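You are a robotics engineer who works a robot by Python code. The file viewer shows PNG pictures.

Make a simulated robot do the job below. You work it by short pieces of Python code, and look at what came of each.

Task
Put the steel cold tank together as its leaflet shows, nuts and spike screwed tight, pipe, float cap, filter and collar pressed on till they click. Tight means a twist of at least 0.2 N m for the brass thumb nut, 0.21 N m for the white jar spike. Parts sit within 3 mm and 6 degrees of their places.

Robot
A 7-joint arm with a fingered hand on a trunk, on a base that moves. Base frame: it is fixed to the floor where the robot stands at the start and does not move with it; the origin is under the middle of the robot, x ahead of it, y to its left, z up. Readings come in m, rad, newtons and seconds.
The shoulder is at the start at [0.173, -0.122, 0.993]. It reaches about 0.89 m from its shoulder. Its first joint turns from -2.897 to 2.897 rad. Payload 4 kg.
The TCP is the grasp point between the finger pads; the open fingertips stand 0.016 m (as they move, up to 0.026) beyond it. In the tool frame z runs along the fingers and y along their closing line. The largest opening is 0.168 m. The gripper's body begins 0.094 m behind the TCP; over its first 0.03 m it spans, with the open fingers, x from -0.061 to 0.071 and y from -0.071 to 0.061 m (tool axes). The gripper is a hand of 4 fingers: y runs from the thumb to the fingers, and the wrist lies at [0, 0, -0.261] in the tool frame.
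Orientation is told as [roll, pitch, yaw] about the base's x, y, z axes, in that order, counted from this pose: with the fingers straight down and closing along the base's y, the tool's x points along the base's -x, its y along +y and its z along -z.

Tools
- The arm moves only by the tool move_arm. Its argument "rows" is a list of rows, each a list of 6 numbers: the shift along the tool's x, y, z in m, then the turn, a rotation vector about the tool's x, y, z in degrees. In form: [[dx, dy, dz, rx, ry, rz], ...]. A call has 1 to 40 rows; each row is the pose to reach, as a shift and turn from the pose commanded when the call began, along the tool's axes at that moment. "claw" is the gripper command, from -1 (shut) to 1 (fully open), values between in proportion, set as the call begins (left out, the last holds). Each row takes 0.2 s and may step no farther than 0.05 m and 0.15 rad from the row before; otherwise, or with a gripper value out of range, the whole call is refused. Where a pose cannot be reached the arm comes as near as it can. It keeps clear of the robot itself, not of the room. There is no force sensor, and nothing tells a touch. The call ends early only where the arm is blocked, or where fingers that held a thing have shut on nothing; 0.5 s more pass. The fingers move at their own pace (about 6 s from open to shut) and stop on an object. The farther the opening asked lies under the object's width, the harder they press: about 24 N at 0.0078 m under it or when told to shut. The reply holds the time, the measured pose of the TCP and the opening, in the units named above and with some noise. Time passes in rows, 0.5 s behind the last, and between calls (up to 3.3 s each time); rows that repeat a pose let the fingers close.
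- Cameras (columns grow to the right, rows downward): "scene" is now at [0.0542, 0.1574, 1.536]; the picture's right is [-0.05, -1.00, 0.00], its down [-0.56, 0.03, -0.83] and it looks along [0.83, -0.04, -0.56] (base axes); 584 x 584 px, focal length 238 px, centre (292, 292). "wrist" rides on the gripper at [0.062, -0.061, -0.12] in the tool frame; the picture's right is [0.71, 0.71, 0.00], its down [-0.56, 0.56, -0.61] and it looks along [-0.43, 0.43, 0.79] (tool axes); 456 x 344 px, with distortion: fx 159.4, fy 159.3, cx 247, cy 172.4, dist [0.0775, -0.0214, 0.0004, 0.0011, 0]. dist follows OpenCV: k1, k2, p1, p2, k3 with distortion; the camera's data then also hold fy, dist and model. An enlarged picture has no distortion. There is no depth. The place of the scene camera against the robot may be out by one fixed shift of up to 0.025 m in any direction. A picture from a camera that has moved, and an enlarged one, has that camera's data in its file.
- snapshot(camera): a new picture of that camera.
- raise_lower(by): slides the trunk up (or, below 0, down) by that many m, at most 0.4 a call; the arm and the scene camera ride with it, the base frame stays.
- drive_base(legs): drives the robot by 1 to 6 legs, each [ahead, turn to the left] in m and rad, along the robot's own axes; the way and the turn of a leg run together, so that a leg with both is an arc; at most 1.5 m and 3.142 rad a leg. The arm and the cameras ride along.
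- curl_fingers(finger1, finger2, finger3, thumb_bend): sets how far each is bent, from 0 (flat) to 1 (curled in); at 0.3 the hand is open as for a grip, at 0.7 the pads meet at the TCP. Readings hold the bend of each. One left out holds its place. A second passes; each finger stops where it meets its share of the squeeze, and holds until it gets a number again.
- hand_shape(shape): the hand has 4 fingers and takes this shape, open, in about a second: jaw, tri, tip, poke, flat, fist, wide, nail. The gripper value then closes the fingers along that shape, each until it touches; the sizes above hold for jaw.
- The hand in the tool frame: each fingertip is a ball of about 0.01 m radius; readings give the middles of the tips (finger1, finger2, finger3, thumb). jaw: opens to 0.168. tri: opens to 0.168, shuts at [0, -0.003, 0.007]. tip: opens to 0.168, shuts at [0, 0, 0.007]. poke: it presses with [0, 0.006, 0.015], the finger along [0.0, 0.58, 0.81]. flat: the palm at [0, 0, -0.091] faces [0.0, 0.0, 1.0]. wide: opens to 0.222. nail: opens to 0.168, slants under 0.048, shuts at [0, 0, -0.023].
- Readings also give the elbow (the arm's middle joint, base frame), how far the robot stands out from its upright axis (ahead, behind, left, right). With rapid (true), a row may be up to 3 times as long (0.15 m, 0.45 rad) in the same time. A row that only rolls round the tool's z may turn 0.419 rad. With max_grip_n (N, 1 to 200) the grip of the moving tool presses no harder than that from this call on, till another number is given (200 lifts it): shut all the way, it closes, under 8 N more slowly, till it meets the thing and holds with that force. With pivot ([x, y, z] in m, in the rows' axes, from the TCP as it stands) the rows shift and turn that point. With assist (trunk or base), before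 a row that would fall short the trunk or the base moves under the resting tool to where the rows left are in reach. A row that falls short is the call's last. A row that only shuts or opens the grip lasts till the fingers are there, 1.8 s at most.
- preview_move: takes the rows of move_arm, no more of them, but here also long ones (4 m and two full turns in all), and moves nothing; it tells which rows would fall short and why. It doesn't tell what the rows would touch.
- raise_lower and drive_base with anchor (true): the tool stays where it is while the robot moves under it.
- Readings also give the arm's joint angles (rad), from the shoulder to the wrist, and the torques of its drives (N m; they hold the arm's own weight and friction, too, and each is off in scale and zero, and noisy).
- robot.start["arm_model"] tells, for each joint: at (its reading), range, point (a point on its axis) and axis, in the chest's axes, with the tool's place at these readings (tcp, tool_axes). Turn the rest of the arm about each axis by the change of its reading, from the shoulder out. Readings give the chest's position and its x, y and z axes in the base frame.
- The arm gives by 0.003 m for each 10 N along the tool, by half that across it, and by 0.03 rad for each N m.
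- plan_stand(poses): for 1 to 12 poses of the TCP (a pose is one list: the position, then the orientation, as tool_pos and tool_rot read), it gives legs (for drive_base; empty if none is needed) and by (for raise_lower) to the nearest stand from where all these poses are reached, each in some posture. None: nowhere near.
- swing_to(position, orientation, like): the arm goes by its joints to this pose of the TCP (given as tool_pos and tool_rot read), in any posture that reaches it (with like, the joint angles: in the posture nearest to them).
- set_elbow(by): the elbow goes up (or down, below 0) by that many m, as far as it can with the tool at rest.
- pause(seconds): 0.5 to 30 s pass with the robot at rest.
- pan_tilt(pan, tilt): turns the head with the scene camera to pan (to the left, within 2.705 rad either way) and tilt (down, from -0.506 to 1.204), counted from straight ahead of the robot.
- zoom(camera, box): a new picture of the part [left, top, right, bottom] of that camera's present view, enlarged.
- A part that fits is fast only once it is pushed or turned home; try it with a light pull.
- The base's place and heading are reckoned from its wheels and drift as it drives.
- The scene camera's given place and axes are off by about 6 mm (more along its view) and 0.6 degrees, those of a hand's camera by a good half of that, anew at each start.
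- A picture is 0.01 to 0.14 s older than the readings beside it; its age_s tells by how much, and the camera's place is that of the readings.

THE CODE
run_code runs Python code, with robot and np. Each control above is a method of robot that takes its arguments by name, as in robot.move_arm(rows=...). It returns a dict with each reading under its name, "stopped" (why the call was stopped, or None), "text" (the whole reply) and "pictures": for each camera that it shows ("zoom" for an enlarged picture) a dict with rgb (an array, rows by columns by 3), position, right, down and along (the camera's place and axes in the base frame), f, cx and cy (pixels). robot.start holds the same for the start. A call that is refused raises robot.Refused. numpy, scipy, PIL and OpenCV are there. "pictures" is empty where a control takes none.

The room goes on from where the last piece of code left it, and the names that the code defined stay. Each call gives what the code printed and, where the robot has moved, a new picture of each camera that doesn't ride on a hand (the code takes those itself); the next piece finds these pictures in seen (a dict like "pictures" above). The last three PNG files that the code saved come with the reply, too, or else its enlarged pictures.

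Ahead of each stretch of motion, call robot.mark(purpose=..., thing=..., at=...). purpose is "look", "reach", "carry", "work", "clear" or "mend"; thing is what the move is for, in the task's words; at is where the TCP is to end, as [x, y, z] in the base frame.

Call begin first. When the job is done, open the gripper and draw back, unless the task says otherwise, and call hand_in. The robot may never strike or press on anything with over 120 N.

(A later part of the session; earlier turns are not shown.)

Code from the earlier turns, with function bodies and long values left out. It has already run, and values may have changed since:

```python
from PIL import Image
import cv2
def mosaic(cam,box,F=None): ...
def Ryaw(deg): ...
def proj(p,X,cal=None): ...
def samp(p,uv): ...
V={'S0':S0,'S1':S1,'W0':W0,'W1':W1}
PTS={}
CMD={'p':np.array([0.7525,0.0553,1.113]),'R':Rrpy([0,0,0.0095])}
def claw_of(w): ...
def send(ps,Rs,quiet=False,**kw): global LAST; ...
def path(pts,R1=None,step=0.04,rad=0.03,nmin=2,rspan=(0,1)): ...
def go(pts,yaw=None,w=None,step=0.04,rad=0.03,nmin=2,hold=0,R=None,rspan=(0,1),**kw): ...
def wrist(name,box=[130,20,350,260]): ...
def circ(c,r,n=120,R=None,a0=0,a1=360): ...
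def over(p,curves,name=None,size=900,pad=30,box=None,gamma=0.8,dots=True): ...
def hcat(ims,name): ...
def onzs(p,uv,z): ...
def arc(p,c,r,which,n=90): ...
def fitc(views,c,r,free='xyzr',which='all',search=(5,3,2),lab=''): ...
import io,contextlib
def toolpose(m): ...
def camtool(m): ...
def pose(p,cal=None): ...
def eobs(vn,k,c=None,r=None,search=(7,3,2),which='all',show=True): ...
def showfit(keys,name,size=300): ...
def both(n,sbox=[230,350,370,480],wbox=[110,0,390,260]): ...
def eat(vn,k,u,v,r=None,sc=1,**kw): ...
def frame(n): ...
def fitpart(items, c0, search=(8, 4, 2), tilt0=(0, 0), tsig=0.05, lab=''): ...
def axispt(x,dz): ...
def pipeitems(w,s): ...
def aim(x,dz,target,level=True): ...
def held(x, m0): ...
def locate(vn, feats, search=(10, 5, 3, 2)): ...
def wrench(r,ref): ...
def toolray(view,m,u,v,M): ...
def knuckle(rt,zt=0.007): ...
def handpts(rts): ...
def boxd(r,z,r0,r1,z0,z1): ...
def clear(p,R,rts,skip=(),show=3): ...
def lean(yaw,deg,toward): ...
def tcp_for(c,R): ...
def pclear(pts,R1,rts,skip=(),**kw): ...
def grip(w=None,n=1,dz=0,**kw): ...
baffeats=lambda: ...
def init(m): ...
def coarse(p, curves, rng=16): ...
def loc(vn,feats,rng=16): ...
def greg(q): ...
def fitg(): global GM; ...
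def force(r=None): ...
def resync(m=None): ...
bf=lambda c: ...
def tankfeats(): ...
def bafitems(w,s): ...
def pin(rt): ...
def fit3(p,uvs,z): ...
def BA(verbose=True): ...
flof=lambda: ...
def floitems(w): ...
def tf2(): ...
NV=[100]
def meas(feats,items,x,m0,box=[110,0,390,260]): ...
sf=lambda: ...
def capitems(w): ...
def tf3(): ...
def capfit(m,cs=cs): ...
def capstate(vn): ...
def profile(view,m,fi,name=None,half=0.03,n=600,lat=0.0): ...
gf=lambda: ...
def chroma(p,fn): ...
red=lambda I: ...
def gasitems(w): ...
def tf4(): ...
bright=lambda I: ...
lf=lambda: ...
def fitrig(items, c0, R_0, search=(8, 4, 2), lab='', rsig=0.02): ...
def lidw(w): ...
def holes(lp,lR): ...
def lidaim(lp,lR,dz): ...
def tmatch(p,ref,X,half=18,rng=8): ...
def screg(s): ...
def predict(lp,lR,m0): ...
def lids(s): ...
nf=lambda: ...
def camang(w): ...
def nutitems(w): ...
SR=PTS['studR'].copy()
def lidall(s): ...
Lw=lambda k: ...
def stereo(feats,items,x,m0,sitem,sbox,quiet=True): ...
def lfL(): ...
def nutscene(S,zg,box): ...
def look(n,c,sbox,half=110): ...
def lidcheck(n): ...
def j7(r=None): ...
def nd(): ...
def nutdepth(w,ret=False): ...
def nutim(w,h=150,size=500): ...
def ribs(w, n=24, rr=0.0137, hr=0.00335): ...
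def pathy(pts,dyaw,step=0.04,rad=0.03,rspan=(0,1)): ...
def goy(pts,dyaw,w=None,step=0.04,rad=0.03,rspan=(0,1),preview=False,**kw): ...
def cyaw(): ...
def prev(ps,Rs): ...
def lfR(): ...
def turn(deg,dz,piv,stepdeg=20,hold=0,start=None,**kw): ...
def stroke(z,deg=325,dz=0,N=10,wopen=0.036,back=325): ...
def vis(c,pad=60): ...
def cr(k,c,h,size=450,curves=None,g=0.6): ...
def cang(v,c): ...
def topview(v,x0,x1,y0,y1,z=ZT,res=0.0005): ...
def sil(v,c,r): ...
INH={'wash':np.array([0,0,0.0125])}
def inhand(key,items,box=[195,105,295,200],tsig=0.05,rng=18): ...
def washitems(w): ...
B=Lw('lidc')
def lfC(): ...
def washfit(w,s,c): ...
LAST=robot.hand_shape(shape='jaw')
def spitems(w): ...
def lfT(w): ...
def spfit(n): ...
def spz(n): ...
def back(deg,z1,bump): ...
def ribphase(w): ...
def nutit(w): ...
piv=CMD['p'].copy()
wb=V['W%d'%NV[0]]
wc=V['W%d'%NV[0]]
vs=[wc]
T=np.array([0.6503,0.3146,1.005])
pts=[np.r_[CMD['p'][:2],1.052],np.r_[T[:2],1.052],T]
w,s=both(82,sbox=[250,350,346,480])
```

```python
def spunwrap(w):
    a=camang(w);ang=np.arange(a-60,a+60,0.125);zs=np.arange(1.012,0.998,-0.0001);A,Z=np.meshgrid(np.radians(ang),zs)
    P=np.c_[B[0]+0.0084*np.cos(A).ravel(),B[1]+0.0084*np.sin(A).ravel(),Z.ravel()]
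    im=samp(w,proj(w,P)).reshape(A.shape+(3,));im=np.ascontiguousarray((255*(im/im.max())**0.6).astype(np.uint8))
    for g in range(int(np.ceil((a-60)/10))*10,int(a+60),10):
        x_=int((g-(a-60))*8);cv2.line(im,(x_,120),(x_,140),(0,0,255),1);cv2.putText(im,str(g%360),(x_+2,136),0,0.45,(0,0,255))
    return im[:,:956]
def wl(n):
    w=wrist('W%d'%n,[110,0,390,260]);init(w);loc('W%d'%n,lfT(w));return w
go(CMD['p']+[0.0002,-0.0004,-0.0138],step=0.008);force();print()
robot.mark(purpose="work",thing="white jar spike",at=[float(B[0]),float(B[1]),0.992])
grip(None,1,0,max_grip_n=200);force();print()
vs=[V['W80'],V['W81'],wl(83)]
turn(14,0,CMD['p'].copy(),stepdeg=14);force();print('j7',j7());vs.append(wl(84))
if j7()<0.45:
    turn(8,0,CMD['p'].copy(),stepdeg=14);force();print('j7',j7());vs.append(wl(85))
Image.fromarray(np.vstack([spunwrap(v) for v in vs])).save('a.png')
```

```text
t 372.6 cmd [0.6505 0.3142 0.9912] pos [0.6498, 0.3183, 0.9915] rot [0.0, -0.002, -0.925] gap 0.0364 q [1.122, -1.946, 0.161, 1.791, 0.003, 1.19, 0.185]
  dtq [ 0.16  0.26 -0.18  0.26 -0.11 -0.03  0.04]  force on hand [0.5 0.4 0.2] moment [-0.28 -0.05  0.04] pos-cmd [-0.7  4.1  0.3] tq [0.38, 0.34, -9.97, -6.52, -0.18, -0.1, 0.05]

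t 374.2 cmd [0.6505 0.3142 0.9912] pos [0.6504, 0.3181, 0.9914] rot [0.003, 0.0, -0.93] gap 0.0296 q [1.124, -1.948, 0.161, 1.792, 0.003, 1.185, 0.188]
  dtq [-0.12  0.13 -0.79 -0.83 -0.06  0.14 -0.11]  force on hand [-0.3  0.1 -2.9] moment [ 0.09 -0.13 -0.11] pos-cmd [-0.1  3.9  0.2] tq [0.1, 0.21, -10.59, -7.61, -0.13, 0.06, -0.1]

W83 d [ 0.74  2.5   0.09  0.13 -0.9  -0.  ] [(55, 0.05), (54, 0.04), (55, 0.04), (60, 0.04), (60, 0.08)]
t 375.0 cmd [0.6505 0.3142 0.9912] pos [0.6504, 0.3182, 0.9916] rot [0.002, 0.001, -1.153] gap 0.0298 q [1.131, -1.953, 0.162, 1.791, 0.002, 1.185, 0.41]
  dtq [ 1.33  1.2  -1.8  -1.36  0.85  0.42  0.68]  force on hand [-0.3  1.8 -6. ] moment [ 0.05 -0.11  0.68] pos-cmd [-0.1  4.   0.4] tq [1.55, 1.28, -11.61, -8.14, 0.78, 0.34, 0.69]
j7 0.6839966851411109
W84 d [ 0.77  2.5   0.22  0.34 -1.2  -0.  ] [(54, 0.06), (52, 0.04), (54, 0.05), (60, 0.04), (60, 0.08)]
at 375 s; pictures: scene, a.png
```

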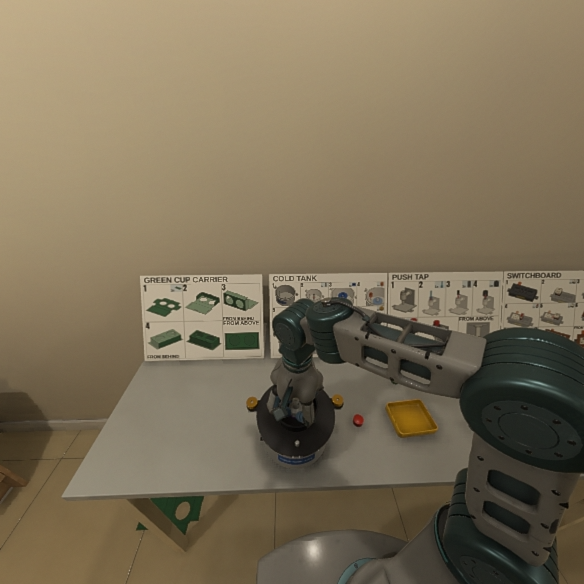

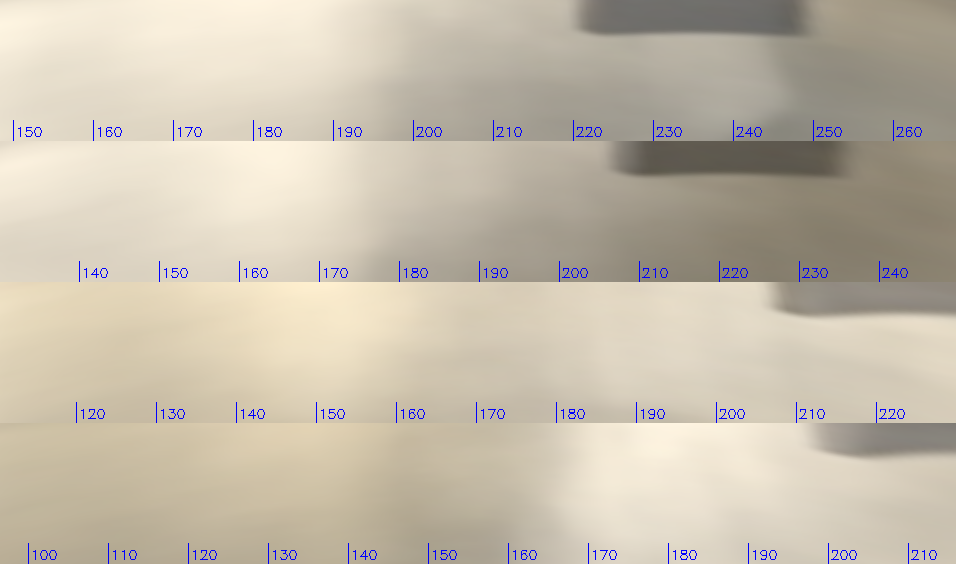

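```python
robot.mark(purpose="clear",thing="white jar spike",at=[0.651,0.316,1.05])
grip(0.036,1,0.0)
robot.mark(purpose="reach",thing="brass thumb nut (right)",at=[float(SR[0]),float(SR[1]),0.9855])
T=np.r_[SR[:2]+[-0.0003,-0.0016],1.002]
pts=[np.r_[CMD['p'][:2],1.052],np.r_[T[:2],1.052],T]
pclear(pts,Ryaw(-25),0.0275,skip=('spbase','cup','cuplow'),rad=0.025)
go(pts,yaw=-25,rad=0.025,step=0.035,rspan=(0.3,0.9));force();print()
INH['nut']=np.array([0,0,0.022])
x,w=inhand('nut',nutit,rng=25,tsig=0.005);print(CMD['R']@INH['nut']*1000)
```

```text
t 376.3 cmd [0.6505 0.3142 0.9912] pos [0.6504, 0.3151, 0.9927] rot [0.002, 0.0, -1.172] gap 0.0342 q [1.131, -1.951, 0.161, 1.787, 0.003, 1.192, 0.426]
min clearance (('spike', 8.6), 3) of 19
t 378.8 cmd [0.6712 0.2092 1.002 ] pos [0.6706, 0.2098, 1.0028] rot [0.003, 0.008, -0.432] gap 0.036 q [1.22, -1.74, 0.023, 1.918, -0.017, 1.204, -0.592]
  dtq [ 0.33 -0.25 -0.06  0.06  0.09 -0.02  0.01]  force on hand [0.3 0.4 0.1] moment [0.01 0.16 0.02] pos-cmd [-0.6  0.6  0.8] tq [0.55, -0.17, -8.28, -6.73, 0.0, -0.09, 0.02]

t 378.8 in hand [-0.07  0.5  21.92] deg [0.39 0.02] [(57, 0.05), (55, 0.06), (60, 0.1)]
[  0.27440392   0.42074848 -21.91584112]
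at 379 s; pictures: scene, fit.png
```

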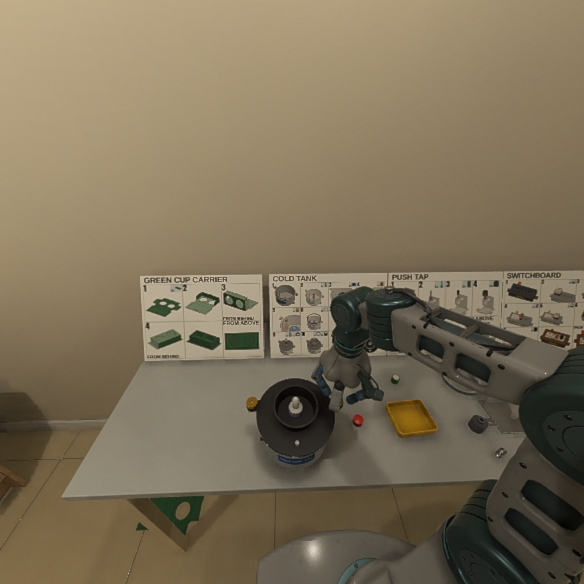

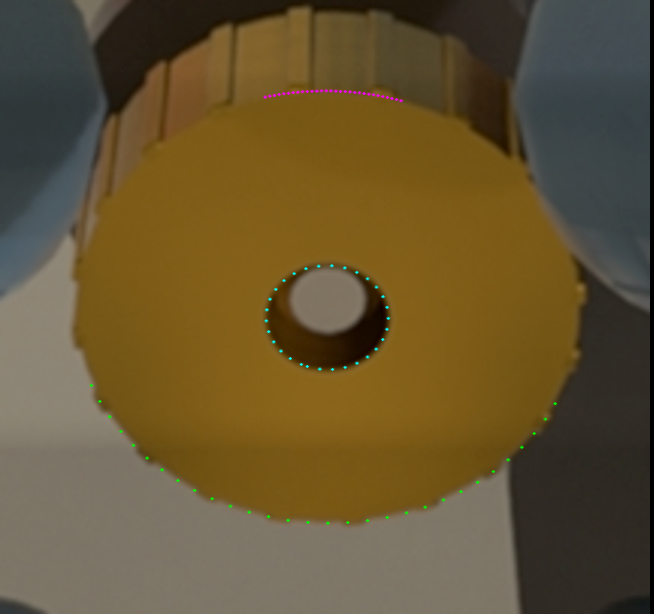

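```python
go(CMD['p']+[0,0.0002,-0.0175],step=0.01);force();print()
robot.mark(purpose="work",thing="brass thumb nut (right)",at=[float(SR[0]),float(SR[1]),0.9855])
grip(None,1,0,max_grip_n=200);force();print()
i=nd();vs=[V['W131'],V['W%d'%NV[0]]];piv=CMD['p'].copy()
turn(18,0,piv,stepdeg=18);force();print('j7',j7());i=nd();vs.append(V['W%d'%NV[0]]);k=0
while j7()<0.40 and k<3:
    turn(13,0,piv,stepdeg=18);force();print('j7',j7());i=nd();vs.append(V['W%d'%NV[0]]);k+=1
Image.fromarray(np.vstack([ribphase(v)[:,:956] for v in vs])).save('a.png')
```

```text
t 379.7 cmd [0.6712 0.2094 0.9845] pos [0.6706, 0.2105, 0.9854] rot [0.003, 0.008, -0.434] gap 0.036 q [1.225, -1.744, 0.042, 1.958, -0.014, 1.143, -0.593]
  dtq [ 0.3   0.36 -0.01  0.08 -0.08  0.04 -0.02]  force on hand [0.2 0.6 0. ] moment [-0.25 -0.07 -0.02] pos-cmd [-0.6  1.1  0.9] tq [0.52, 0.44, -8.35, -6.61, -0.17, -0.03, -0.01]

t 381.3 cmd [0.6712 0.2094 0.9845] pos [0.6706, 0.2108, 0.985] rot [0.002, 0.007, -0.432] gap 0.0229 q [1.225, -1.744, 0.044, 1.958, -0.017, 1.141, -0.597]
  dtq [-0.19  1.15 -0.6  -1.62  0.39 -0.25  0.04]  force on hand [-3.5  0.4 -3.1] moment [ 0.17 -0.42  0.04] pos-cmd [-0.6  1.4  0.5] tq [0.03, 1.23, -8.96, -8.31, 0.3, -0.32, 0.05]

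stud tip below nut top: 1.50 mm lo hi 0.00 0.72 r 3.26
t 382.1 cmd [0.6712 0.2094 0.9845] pos [0.6702, 0.2108, 0.9852] rot [-0.004, 0.005, -0.738] gap 0.0228 q [1.22, -1.745, 0.04, 1.962, -0.007, 1.143, -0.293]
  dtq [ 0.58  1.17 -0.57 -1.87  0.49 -0.48  0.15]  force on hand [-3.8  0.8 -2.7] moment [-0.07 -0.32  0.15] pos-cmd [-1.   1.4  0.7] tq [0.8, 1.25, -8.88, -8.55, 0.41, -0.55, 0.16]
j7 0.15399185629086337
stud tip below nut top: 1.45 mm lo hi 0.01 0.72 r 3.27
t 382.8 cmd [0.6712 0.2094 0.9845] pos [0.6706, 0.211, 0.9853] rot [0.0, 0.003, -0.964] gap 0.0226 q [1.22, -1.745, 0.04, 1.963, -0.005, 1.14, -0.065]
  dtq [-0.21  1.42 -0.67 -2.03  0.61 -0.6   0.39]  force on hand [-4.4 -0.6 -2.9] moment [ 0.15 -0.43  0.39] pos-cmd [-0.6  1.6  0.8] tq [0.01, 1.5, -8.98, -8.71, 0.53, -0.67, 0.4]
j7 0.3939925977012501
stud tip below nut top: 1.50 mm lo hi 0.03 0.70 r 3.28
t 383.6 cmd [0.6712 0.2094 0.9845] pos [0.6709, 0.2104, 0.985] rot [-0.004, 0.002, -1.188] gap 0.0226 q [1.314, -1.829, 0.098, 1.894, -0.007, 1.154, 0.148]
  dtq [ 0.01  1.22 -0.54 -2.23  0.94 -0.77  0.5 ]  force on hand [-5.3 -0.6 -2.5] moment [ 0.39 -0.31  0.5 ] pos-cmd [-0.3  1.   0.5] tq [0.23, 1.3, -9.54, -8.93, 0.86, -0.84, 0.51]
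j7 0.5039894368233108
stud tip below nut top: 1.55 mm lo hi 0.04 0.70 r 3.27
at 384 s; pictures: scene, a.png
```

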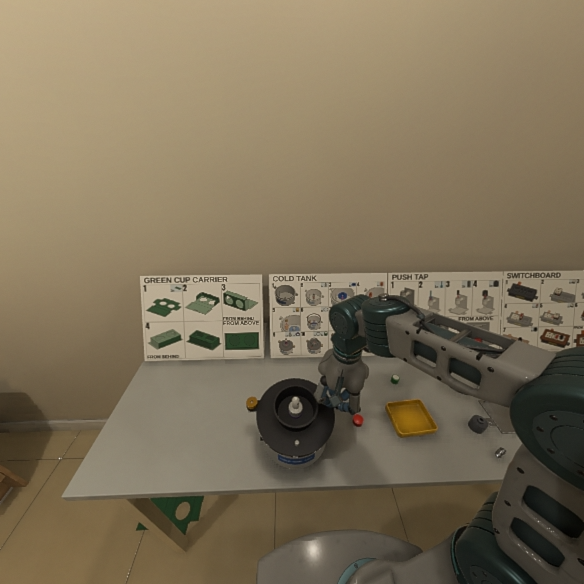

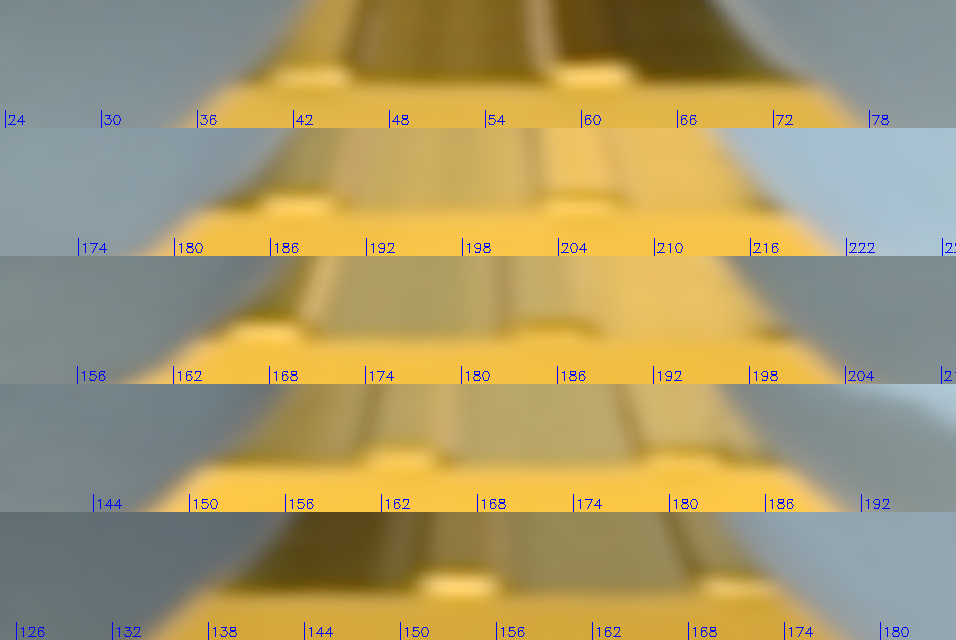

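```python
CO=np.array([0.803,-0.241,0.863])
s1=V['S1'];b=cang(s1,CO);w=V['W65'];print(b,cang(w,CO),vis(CO))
ci=fitc([s1,s1],CO,0.0485,'xyr',[(b-80,b+25),(b+130,b+260)],search=(6,4,2),lab='inner top S1')
cw=fitc([w],CO,ci[3],'xy',(120,215),search=(14,6,3),lab='inner top W65')
c2=fitc([s1,s1,w],ci[:3],ci[3],'xyzr',[(b-80,b+25),(b+130,b+260),(120,215)],search=(6,3,2),lab='inner top both')
co=fitc([s1,w],c2[:3],0.0555,'r',[(b+130,b+260),(120,205)],search=(5,3,2),lab='outer top')
cv=[circ(c2[:3],c2[3],120),circ(c2[:3],co[3],120),circ(np.r_[c2[:2],0.851],0.057,120),circ(c2[:3]-[0,0,0.003],0.057,120),circ(c2[:3]-[0,0,0.005],c2[3],120)]
hcat([cr(w,CO+[-0.03,0.03,0],260,900,curves=cv),cr(s1,CO,130,900,curves=cv)],'a.png')
hcat([cr('W67',CO+[-0.01,0.05,0],260,900,curves=cv),cr('W31',CO,300,900,curves=cv)],'b.png')
```

```text
128.78287394967543 144.14186130096564 [('S0', 1.07, (54, 49, 38)), ('S1', 1.0, (117, 108, 92)), ('W31', 0.26, (79, 74, 63)), ('S0b', 1.07, (54, 49, 38)), ('S1b', 1.0, (117, 108, 92)), ('S62', 1.0, (81, 76, 63)), ('W65', 0.19, (49, 57, 61)), ('S65', 1.0, (78, 72, 58)), ('W66', 0.17, (94, 86, 70)), ('S66', 1.0, (24, 29, 30)), ('W67', 0.22, (89, 82, 67)), ('S67', 1.0, (78, 74, 65))]
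inner top S1 [ 803.77 -240.49  863.     48.85] mad 0.00 [87, 90]
inner top W65 [ 804.32 -241.06  863.     48.85] mad 0.03 [77]
inner top both [ 804.75 -241.6   861.69   48.92] mad 0.01 [86, 90, 75]
outer top [ 804.75 -241.6   861.69   56.01] mad 0.03 [90, 86]
at 384 s; pictures: a.png, b.png
```

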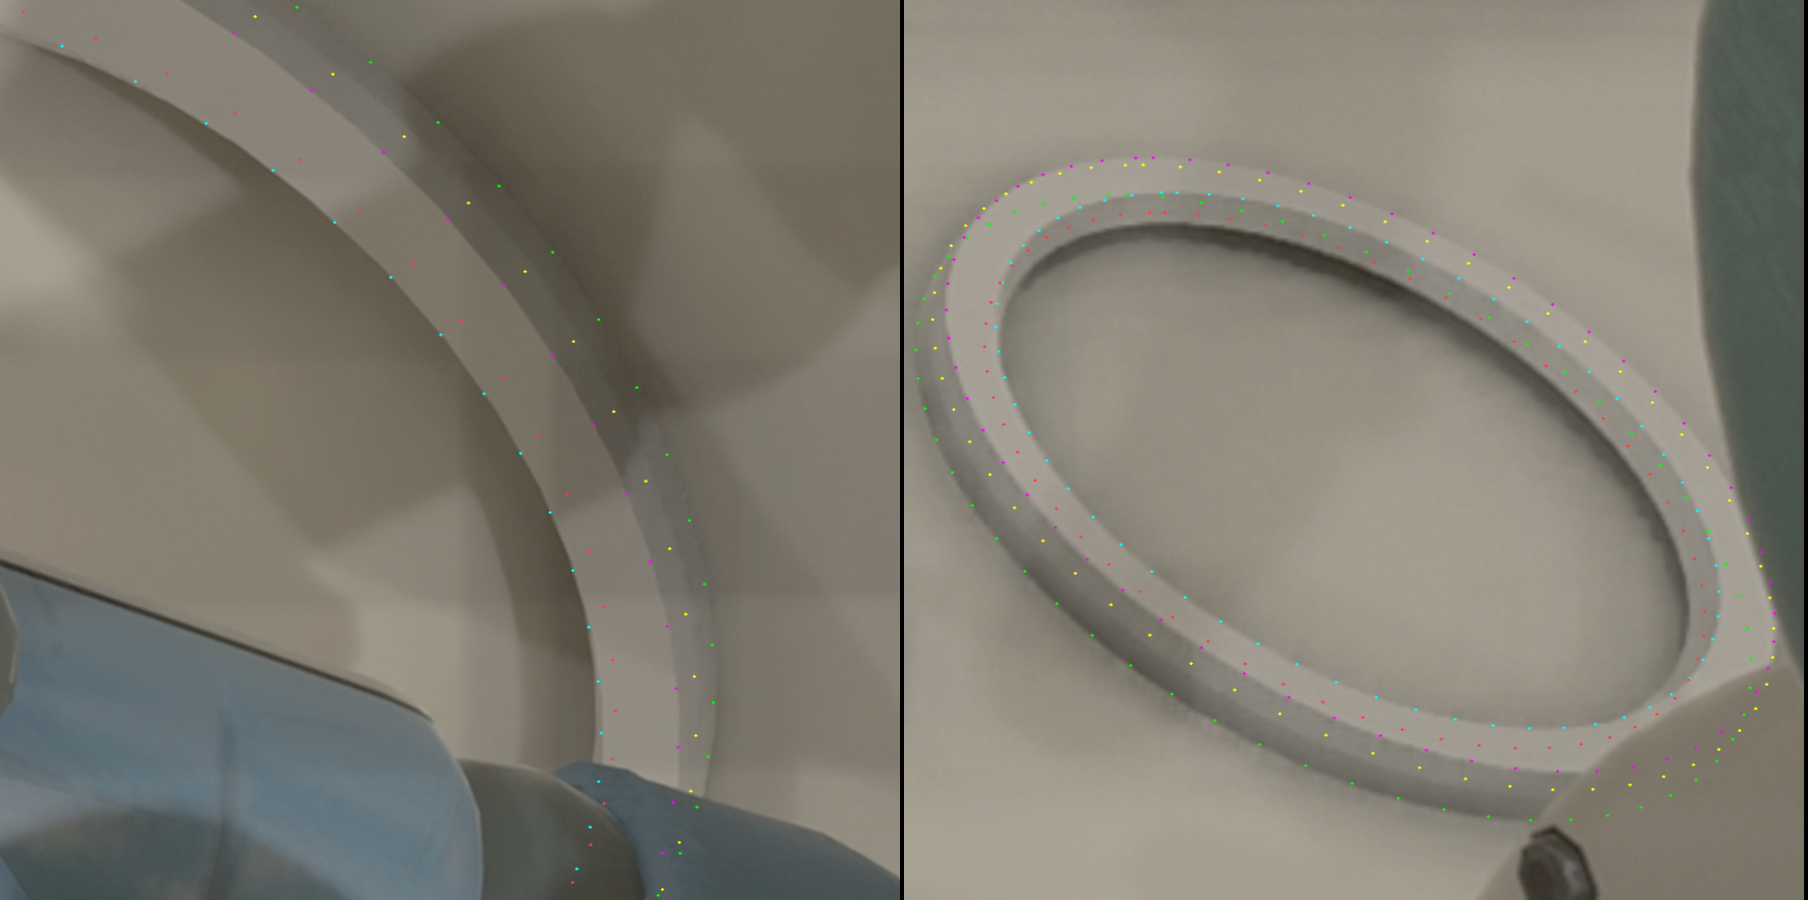

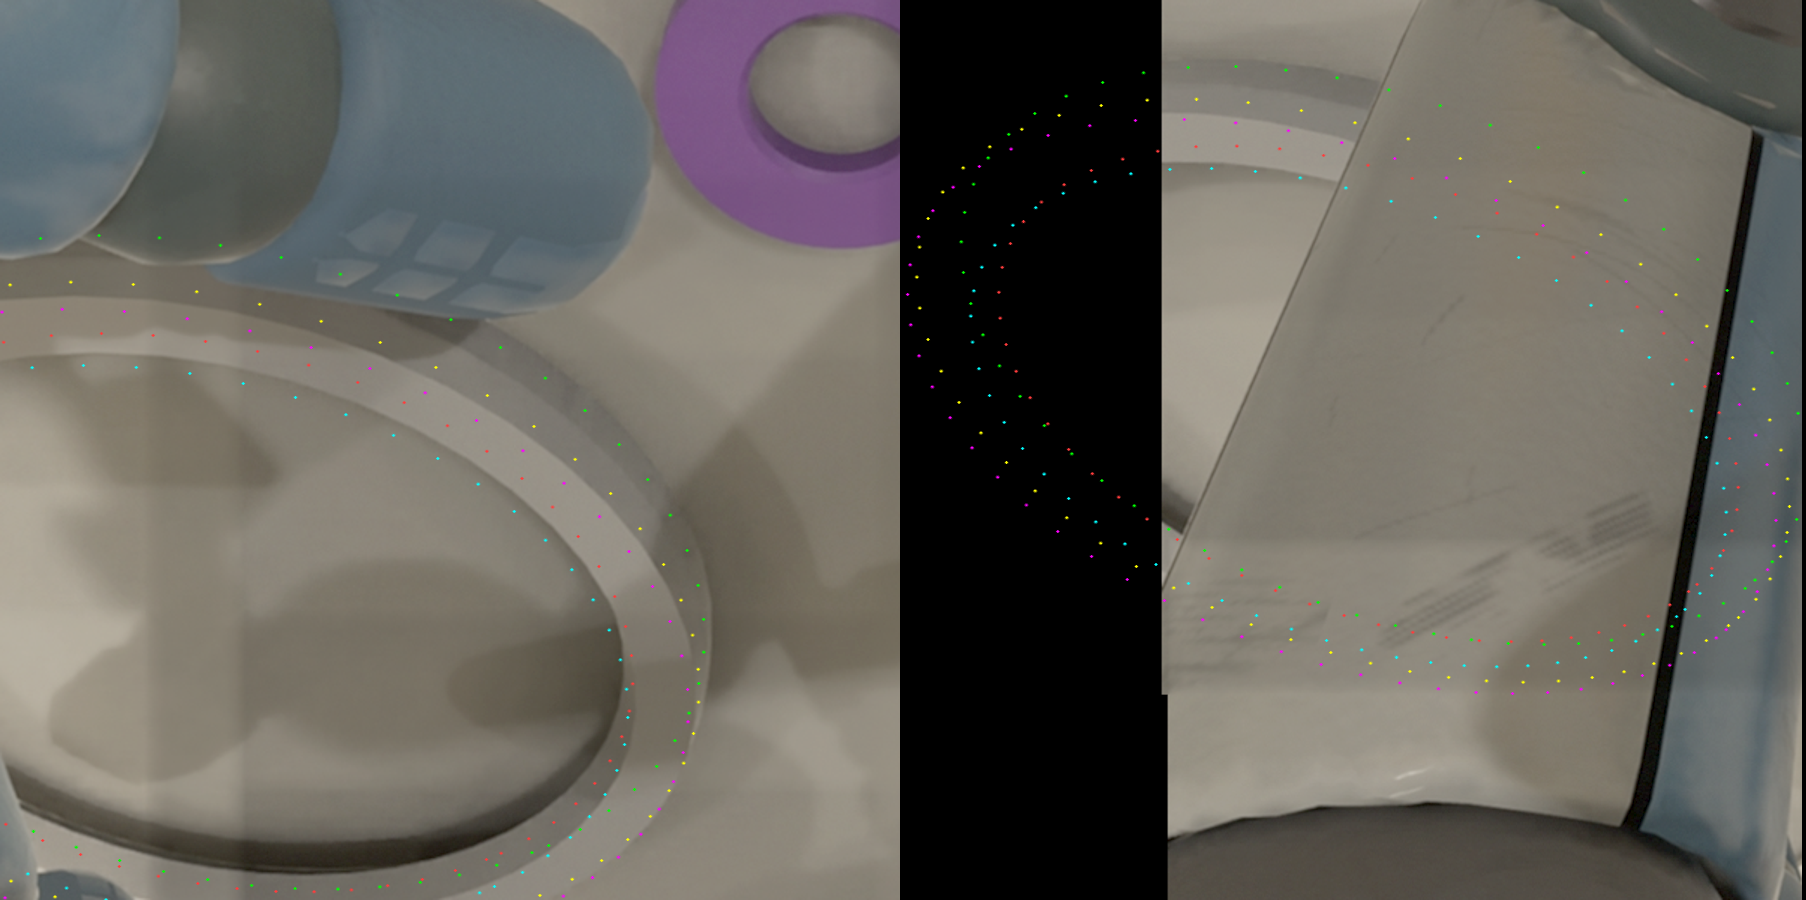

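```python
s=mosaic('scene',[420,340,584,470]);V['S86']=s
print([(k,d) for k,d,_ in vis(np.array([0.73,-0.29,0.851]),20)])
hcat([topview(V[k],0.60,0.93,-0.40,-0.12,res=0.0006) for k in('S0','S86','W31','W67')],'a.png')
hcat([cr('S0',[0.72,-0.28,0.88],170,800),cr(s,[0.72,-0.28,0.88],300,800)],'b.png')
```

```text
[('S0', 1.05), ('S0b', 1.05), ('S86', 1.01)]
at 384 s; pictures: a.png, b.png
```

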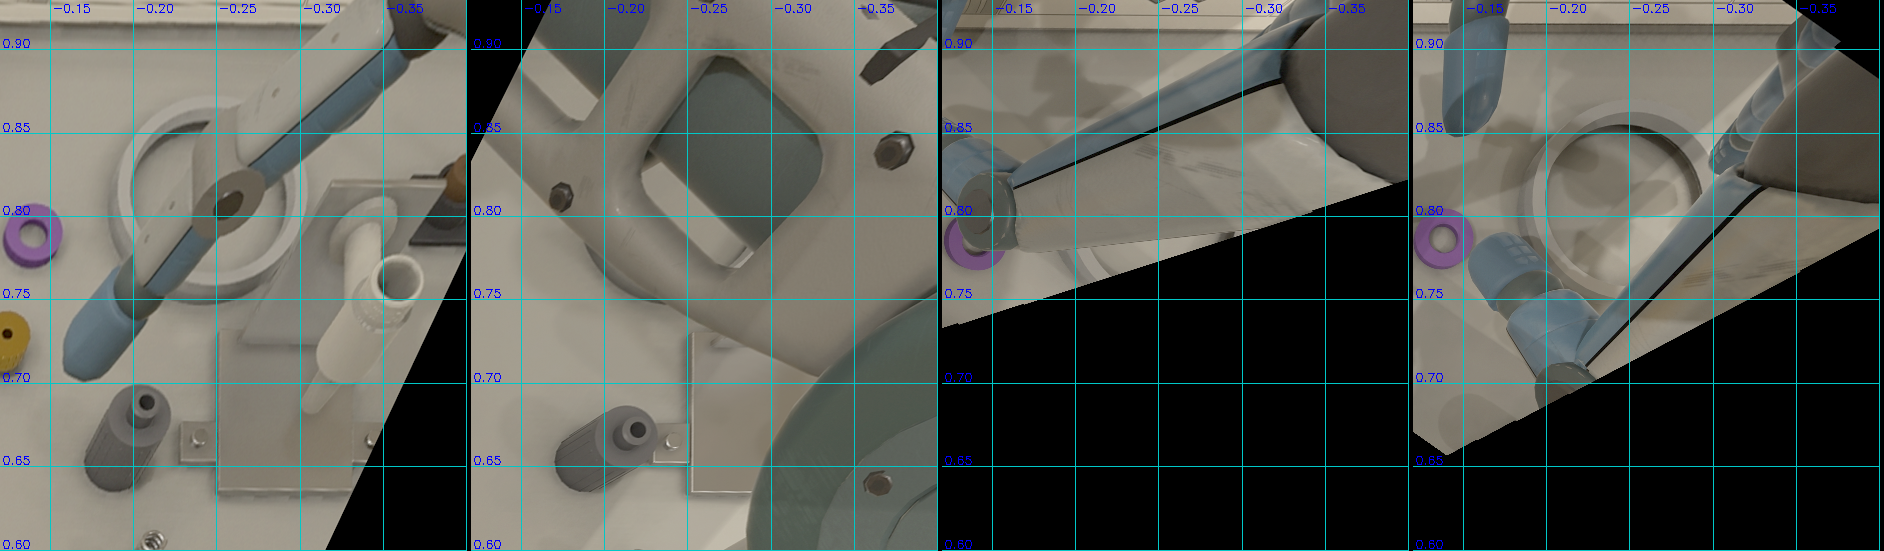

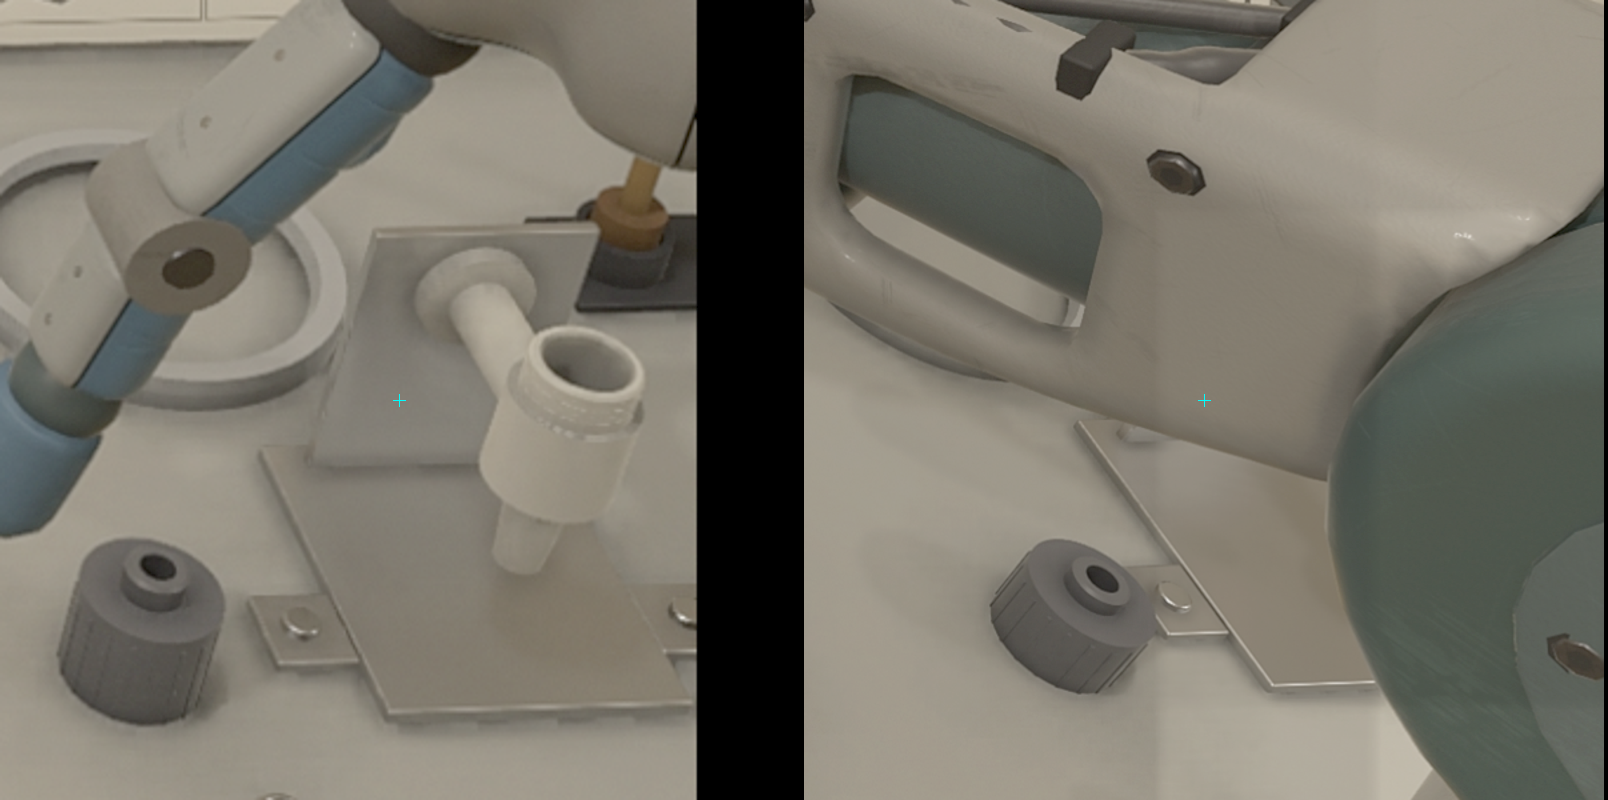

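```python
CO=np.array([0.8043,-0.2411,0.8624]);PTS['collar']=CO
robot.mark(purpose="clear",thing="brass thumb nut (right)",at=[0.6715,0.21,1.03])
grip(0.036,2,0.0005)
robot.mark(purpose="reach",thing="grey collar",at=[float(CO[0]),float(CO[1]),0.868])
T=np.r_[CO[:2]+[0,-0.001],0.892]
pts=[np.r_[CMD['p'][:2],1.035],[0.72,0.05,1.035],np.r_[T[:2]+[0,0.02],0.99],np.r_[T[:2],0.94],T]
ps,Rs=path(pts,Ryaw(-120),0.04,0.025,18,(0.15,0.8));prev(ps,Rs)
send(ps,Rs,claw=claw_of(0.125));force();print(LAST['fingertips'])
w,s=both(87,sbox=[420,330,516,426],wbox=[90,0,400,260]);init(w);print(toolpose(w)[0])
cv=[circ(CO,0.0489,72),circ(CO,0.056,72)]
hcat([over(w,cv,None,1000,box=[0,0,w['rgb'].shape[1],w['rgb'].shape[0]],gamma=0.6),cr(s,CO,170,700,curves=cv)],'a.png')
```

```text
t 384.8 cmd [0.6712 0.2094 0.985 ] pos [0.6716, 0.2116, 0.986] rot [-0.001, 0.001, -1.205] gap 0.0371 q [1.314, -1.829, 0.096, 1.892, -0.003, 1.155, 0.162]
18 every row is in reach
fingertips at the last pose, as now bent (base frame): [[0.818, -0.216, 0.886], [0.827, -0.254, 0.886], [0.79, -0.264, 0.886], [0.78, -0.226, 0.887]]
t 388.9 cmd [ 0.8043 -0.2421  0.892 ] pos [0.8038, -0.2407, 0.8934] rot [0.002, 0.0, -2.094] gap 0.1228 q [1.29, -0.686, 0.871, 1.03, 0.0, 1.241, -0.07]
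  dtq [ 0.47 -0.16  0.06  0.14  0.09 -0.03  0.03]  force on hand [ 0.5 -0.   0.3] moment [0.1  0.08 0.03] pos-cmd [-0.5  1.4  1.4] tq [0.69, -0.08, -16.37, -6.71, 0.02, -0.1, 0.04]
[[0.0723, -0.0001, 0.0067], [-0.0003, 0.0721, 0.0063], [-0.0717, -0.0001, 0.0076], [0.0, -0.0721, 0.0061]]
[ 0.80334503 -0.24048035  0.893479  ]
at 389 s; pictures: scene, a.png
```

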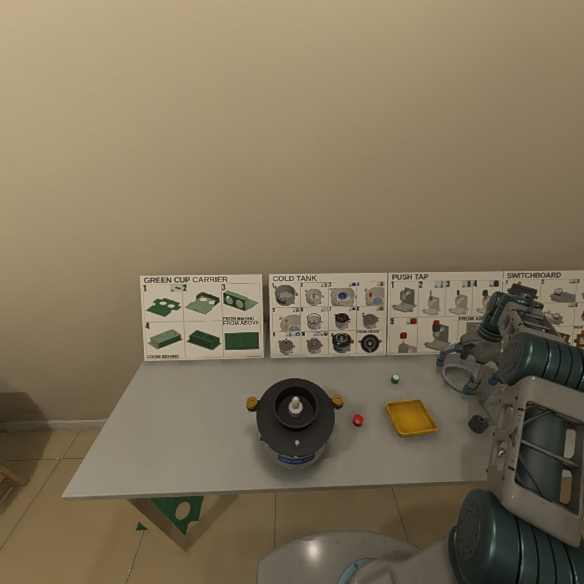

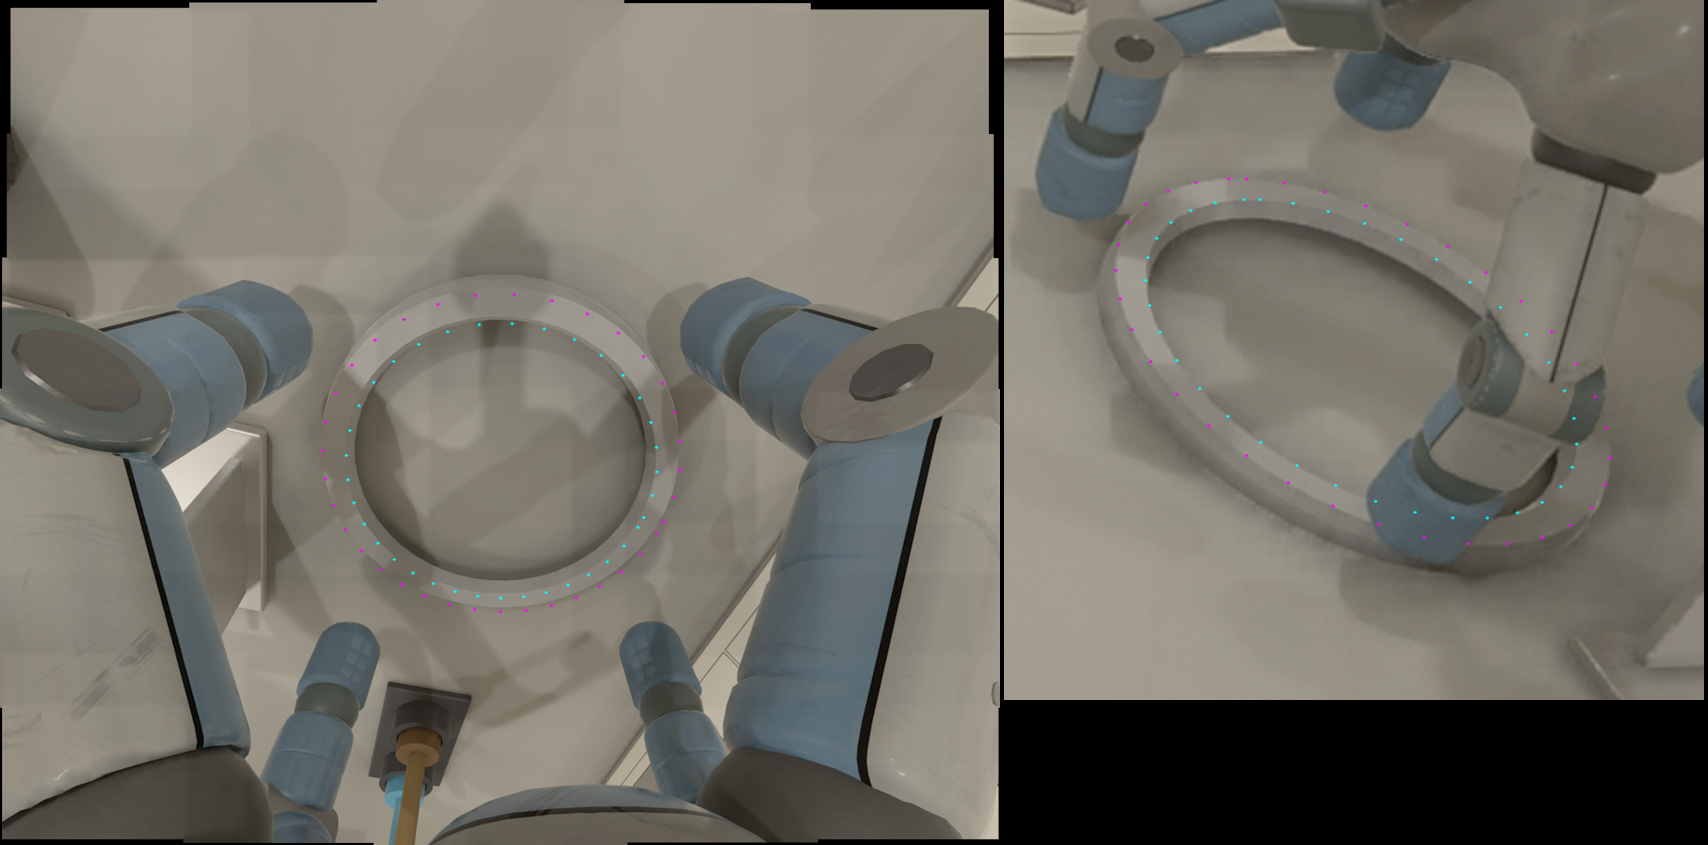

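```python
a=camang(w)
with contextlib.redirect_stdout(io.StringIO()): sh=coarse(w,[arc(w,CO,0.0489,'near',40),arc(w,CO,0.056,'far',40)],16)
c=onzs(w,proj(w,CO)+sh,CO[2])[0]
x=fitpart([(w,0,0.0489,(a-50,a+50)),(w,0,0.0489,(a+120,a+240)),(w,0,0.056,(a+120,a+240)),(w,0,0.056,(a-40,a+40))],c,search=(5,3,2),tsig=0.005)
lip=fitc([w],x[:3]-[0,0,0.005],0.047,'zr',(a+70,a+290),search=(8,4,2),lab='lip')
bot=fitc([w],x[:3]-[0,0,0.011],0.0575,'r',(a-50,a+50),search=(6,4,2),lab='bottom')
mid=fitc([w],x[:3]-[0,0,0.005],bot[3],'z',(a-40,a+40),search=(4,2),lab='mid')
t,R=toolpose(w);print('offset',(x[:3]-t)*1000)
cv=[circ(x[:3],0.0489,120),circ(x[:3],0.056,120)]+[circ(q[:3],q[3],120) for q in(lip,bot,mid)]
hcat([cr(w,x[:3],350,1100,curves=cv)],'a.png')
```

```text
pos [ 803.47 -239.85  861.58] tilt deg [-0.1  -0.01] [(60, 0.03), (55, 0.06), (59, 0.06), (58, 0.03)]
lip [ 803.47 -239.85  856.54   46.89] mad 0.04 [90]
bottom [ 803.47 -239.85  850.58   56.96] mad 0.03 [90]
mid [ 803.47 -239.85  856.58   56.96] mad 0.04 [64]
offset [  0.12639855   0.62720874 -31.90232937]
at 389 s; pictures: fit.png, a.png
```

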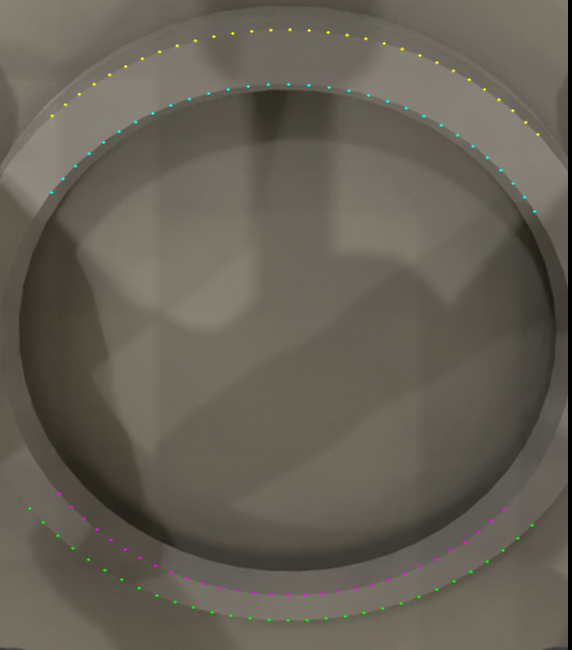

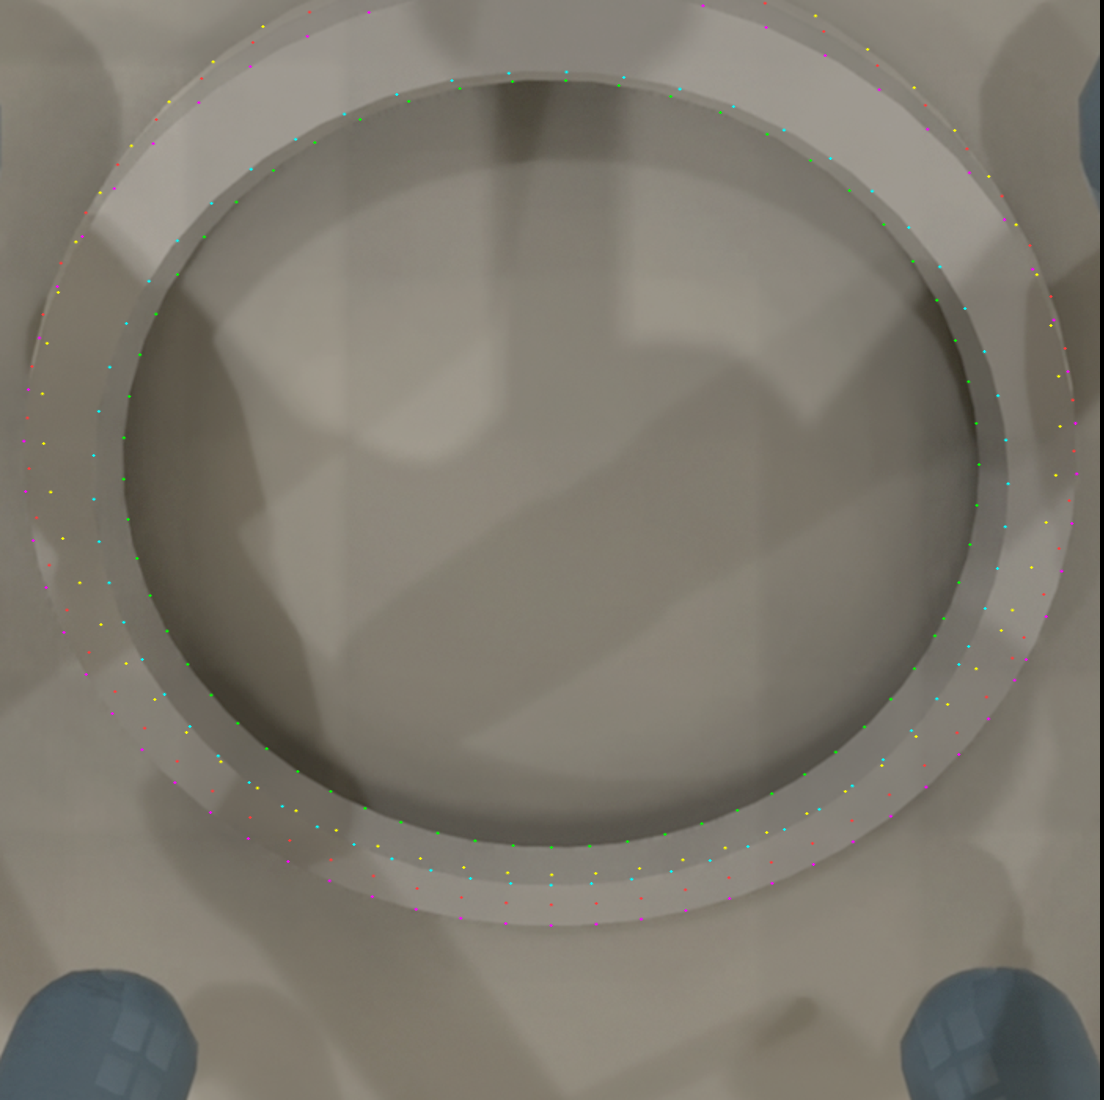

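```python
def colitems(w):
    a=camang(w);return [(w,-0.005,0.0469,(a-25,a+25)),(w,-0.005,0.0469,(a+70,a+290)),(w,0,0.056,(a+150,a+210)),(w,0,0.056,(a+85,a+115)),(w,0,0.056,(a+245,a+275))]
go(CMD['p']+[0.0001,0.0005,-0.0256],step=0.012,w=0.120);force();print()
INH['col']=np.array([0,0,0.0063]);CB=[150,60,340,230]
x,w=inhand('col',colitems,box=CB,tsig=0.05)
grip(None,1,0,max_grip_n=12);force();print(LAST['fingertips'])
x,w=inhand('col',colitems,box=CB,tsig=0.05)
```

```text
t 389.9 cmd [ 0.8044 -0.2416  0.8664] pos [0.8043, -0.2389, 0.8688] rot [0.002, 0.0, -2.094] gap 0.1207 q [1.295, -0.695, 0.904, 1.059, 0.0, 1.178, -0.068]
  dtq [ 0.24  0.1   0.42  0.25 -0.08 -0.02 -0.02]  force on hand [0.2 0.1 0.9] moment [-0.11  0.14 -0.02] pos-cmd [-0.1  2.7  2.4] tq [0.46, 0.18, -16.12, -6.51, -0.15, -0.09, -0.01]

t 389.9 in hand [ 0.43 -0.37  7.04] deg [-0.12  0.53] [(60, 0.06), (60, 0.05), (59, 0.06), (50, 0.05), (60, 0.04)]
t 391.7 cmd [ 0.8044 -0.2416  0.8664] pos [0.8044, -0.239, 0.8691] rot [0.003, 0.0, -2.092] gap 0.1054 q [1.295, -0.695, 0.904, 1.059, 0.0, 1.176, -0.068]
  dtq [-0.28  0.44  1.53  0.49  0.02 -0.03 -0.02]  force on hand [-0.7  0.7  2.8] moment [-0.1  -0.16 -0.01] pos-cmd [0.  2.6 2.7] tq [-0.06, 0.52, -15.01, -6.27, -0.05, -0.11, -0.01]
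[[0.0624, -0.0003, 0.0068], [0.0006, 0.0631, 0.0073], [-0.0631, 0.0002, 0.0068], [0.0004, -0.0616, 0.0076]]
t 391.7 in hand [ 0.34 -0.24  7.31] deg [-0.06  0.46] [(60, 0.08), (60, 0.04), (60, 0.06), (47, 0.06), (60, 0.04)]
at 392 s; pictures: scene, fit.png
```

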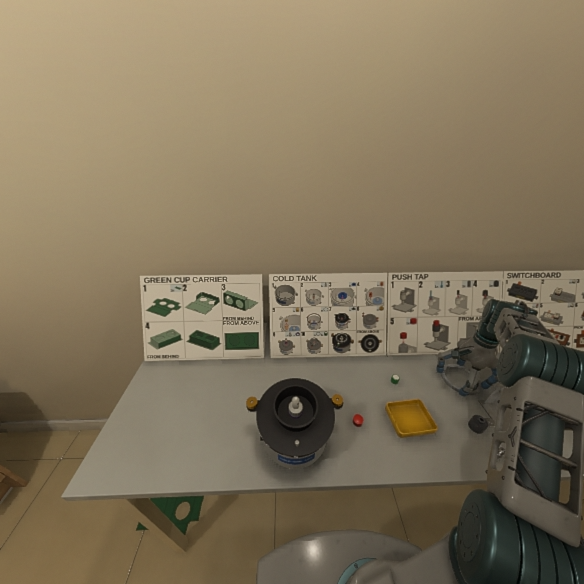

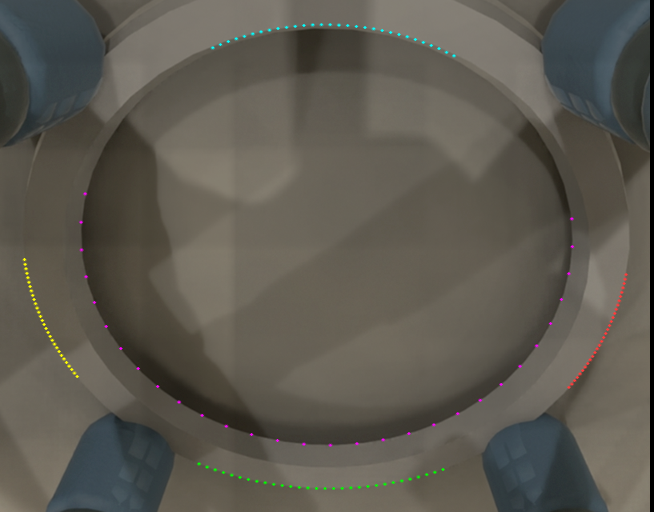

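```python
def colitems(w):
    a=camang(w);return [(w,-0.005,0.0469,(a+60,a+300)),(w,0,0.056,(a+150,a+210)),(w,0,0.056,(a+85,a+115)),(w,0,0.056,(a+245,a+275)),(w,-0.011,0.05696,(a-20,a+20))]
x,w=inhand('col',colitems,box=CB,tsig=0.05)
robot.mark(purpose="carry",thing="grey collar",at=[float(B[0]),float(B[1]),1.011])
go(CMD['p']+[0,0,0.02],step=0.008);force();print(LAST['fingertips'])
x,w=inhand('col',colitems,box=CB,tsig=0.05)
```

```text
t 391.7 in hand [-0.05  0.14  7.39] deg [0.05 0.04] [(60, 0.04), (59, 0.06), (48, 0.05), (60, 0.04), (59, 0.03)]
t 393.0 cmd [ 0.8044 -0.2416  0.8864] pos [0.8055, -0.2393, 0.8862] rot [0.003, 0.0, -2.094] gap 0.1054 q [1.309, -0.716, 0.888, 1.025, 0.0, 1.229, -0.061]
  dtq [-0.71  0.46  0.11 -0.33 -0.09  0.16  0.  ]  force on hand [-0.7  0.1 -0.5] moment [-0.23 -0.21  0.  ] pos-cmd [ 1.1  2.3 -0.2] tq [-0.49, 0.54, -16.41, -7.17, -0.16, 0.09, 0.01]
[[0.0624, -0.0003, 0.0068], [0.0006, 0.0631, 0.0073], [-0.0631, 0.0002, 0.0068], [0.0004, -0.0616, 0.0076]]
t 393.0 in hand [-0.05  0.15  7.54] deg [0.14 0.02] [(58, 0.04), (56, 0.07), (56, 0.04), (56, 0.04), (56, 0.03)]
at 393 s; pictures: scene, fit.png
```

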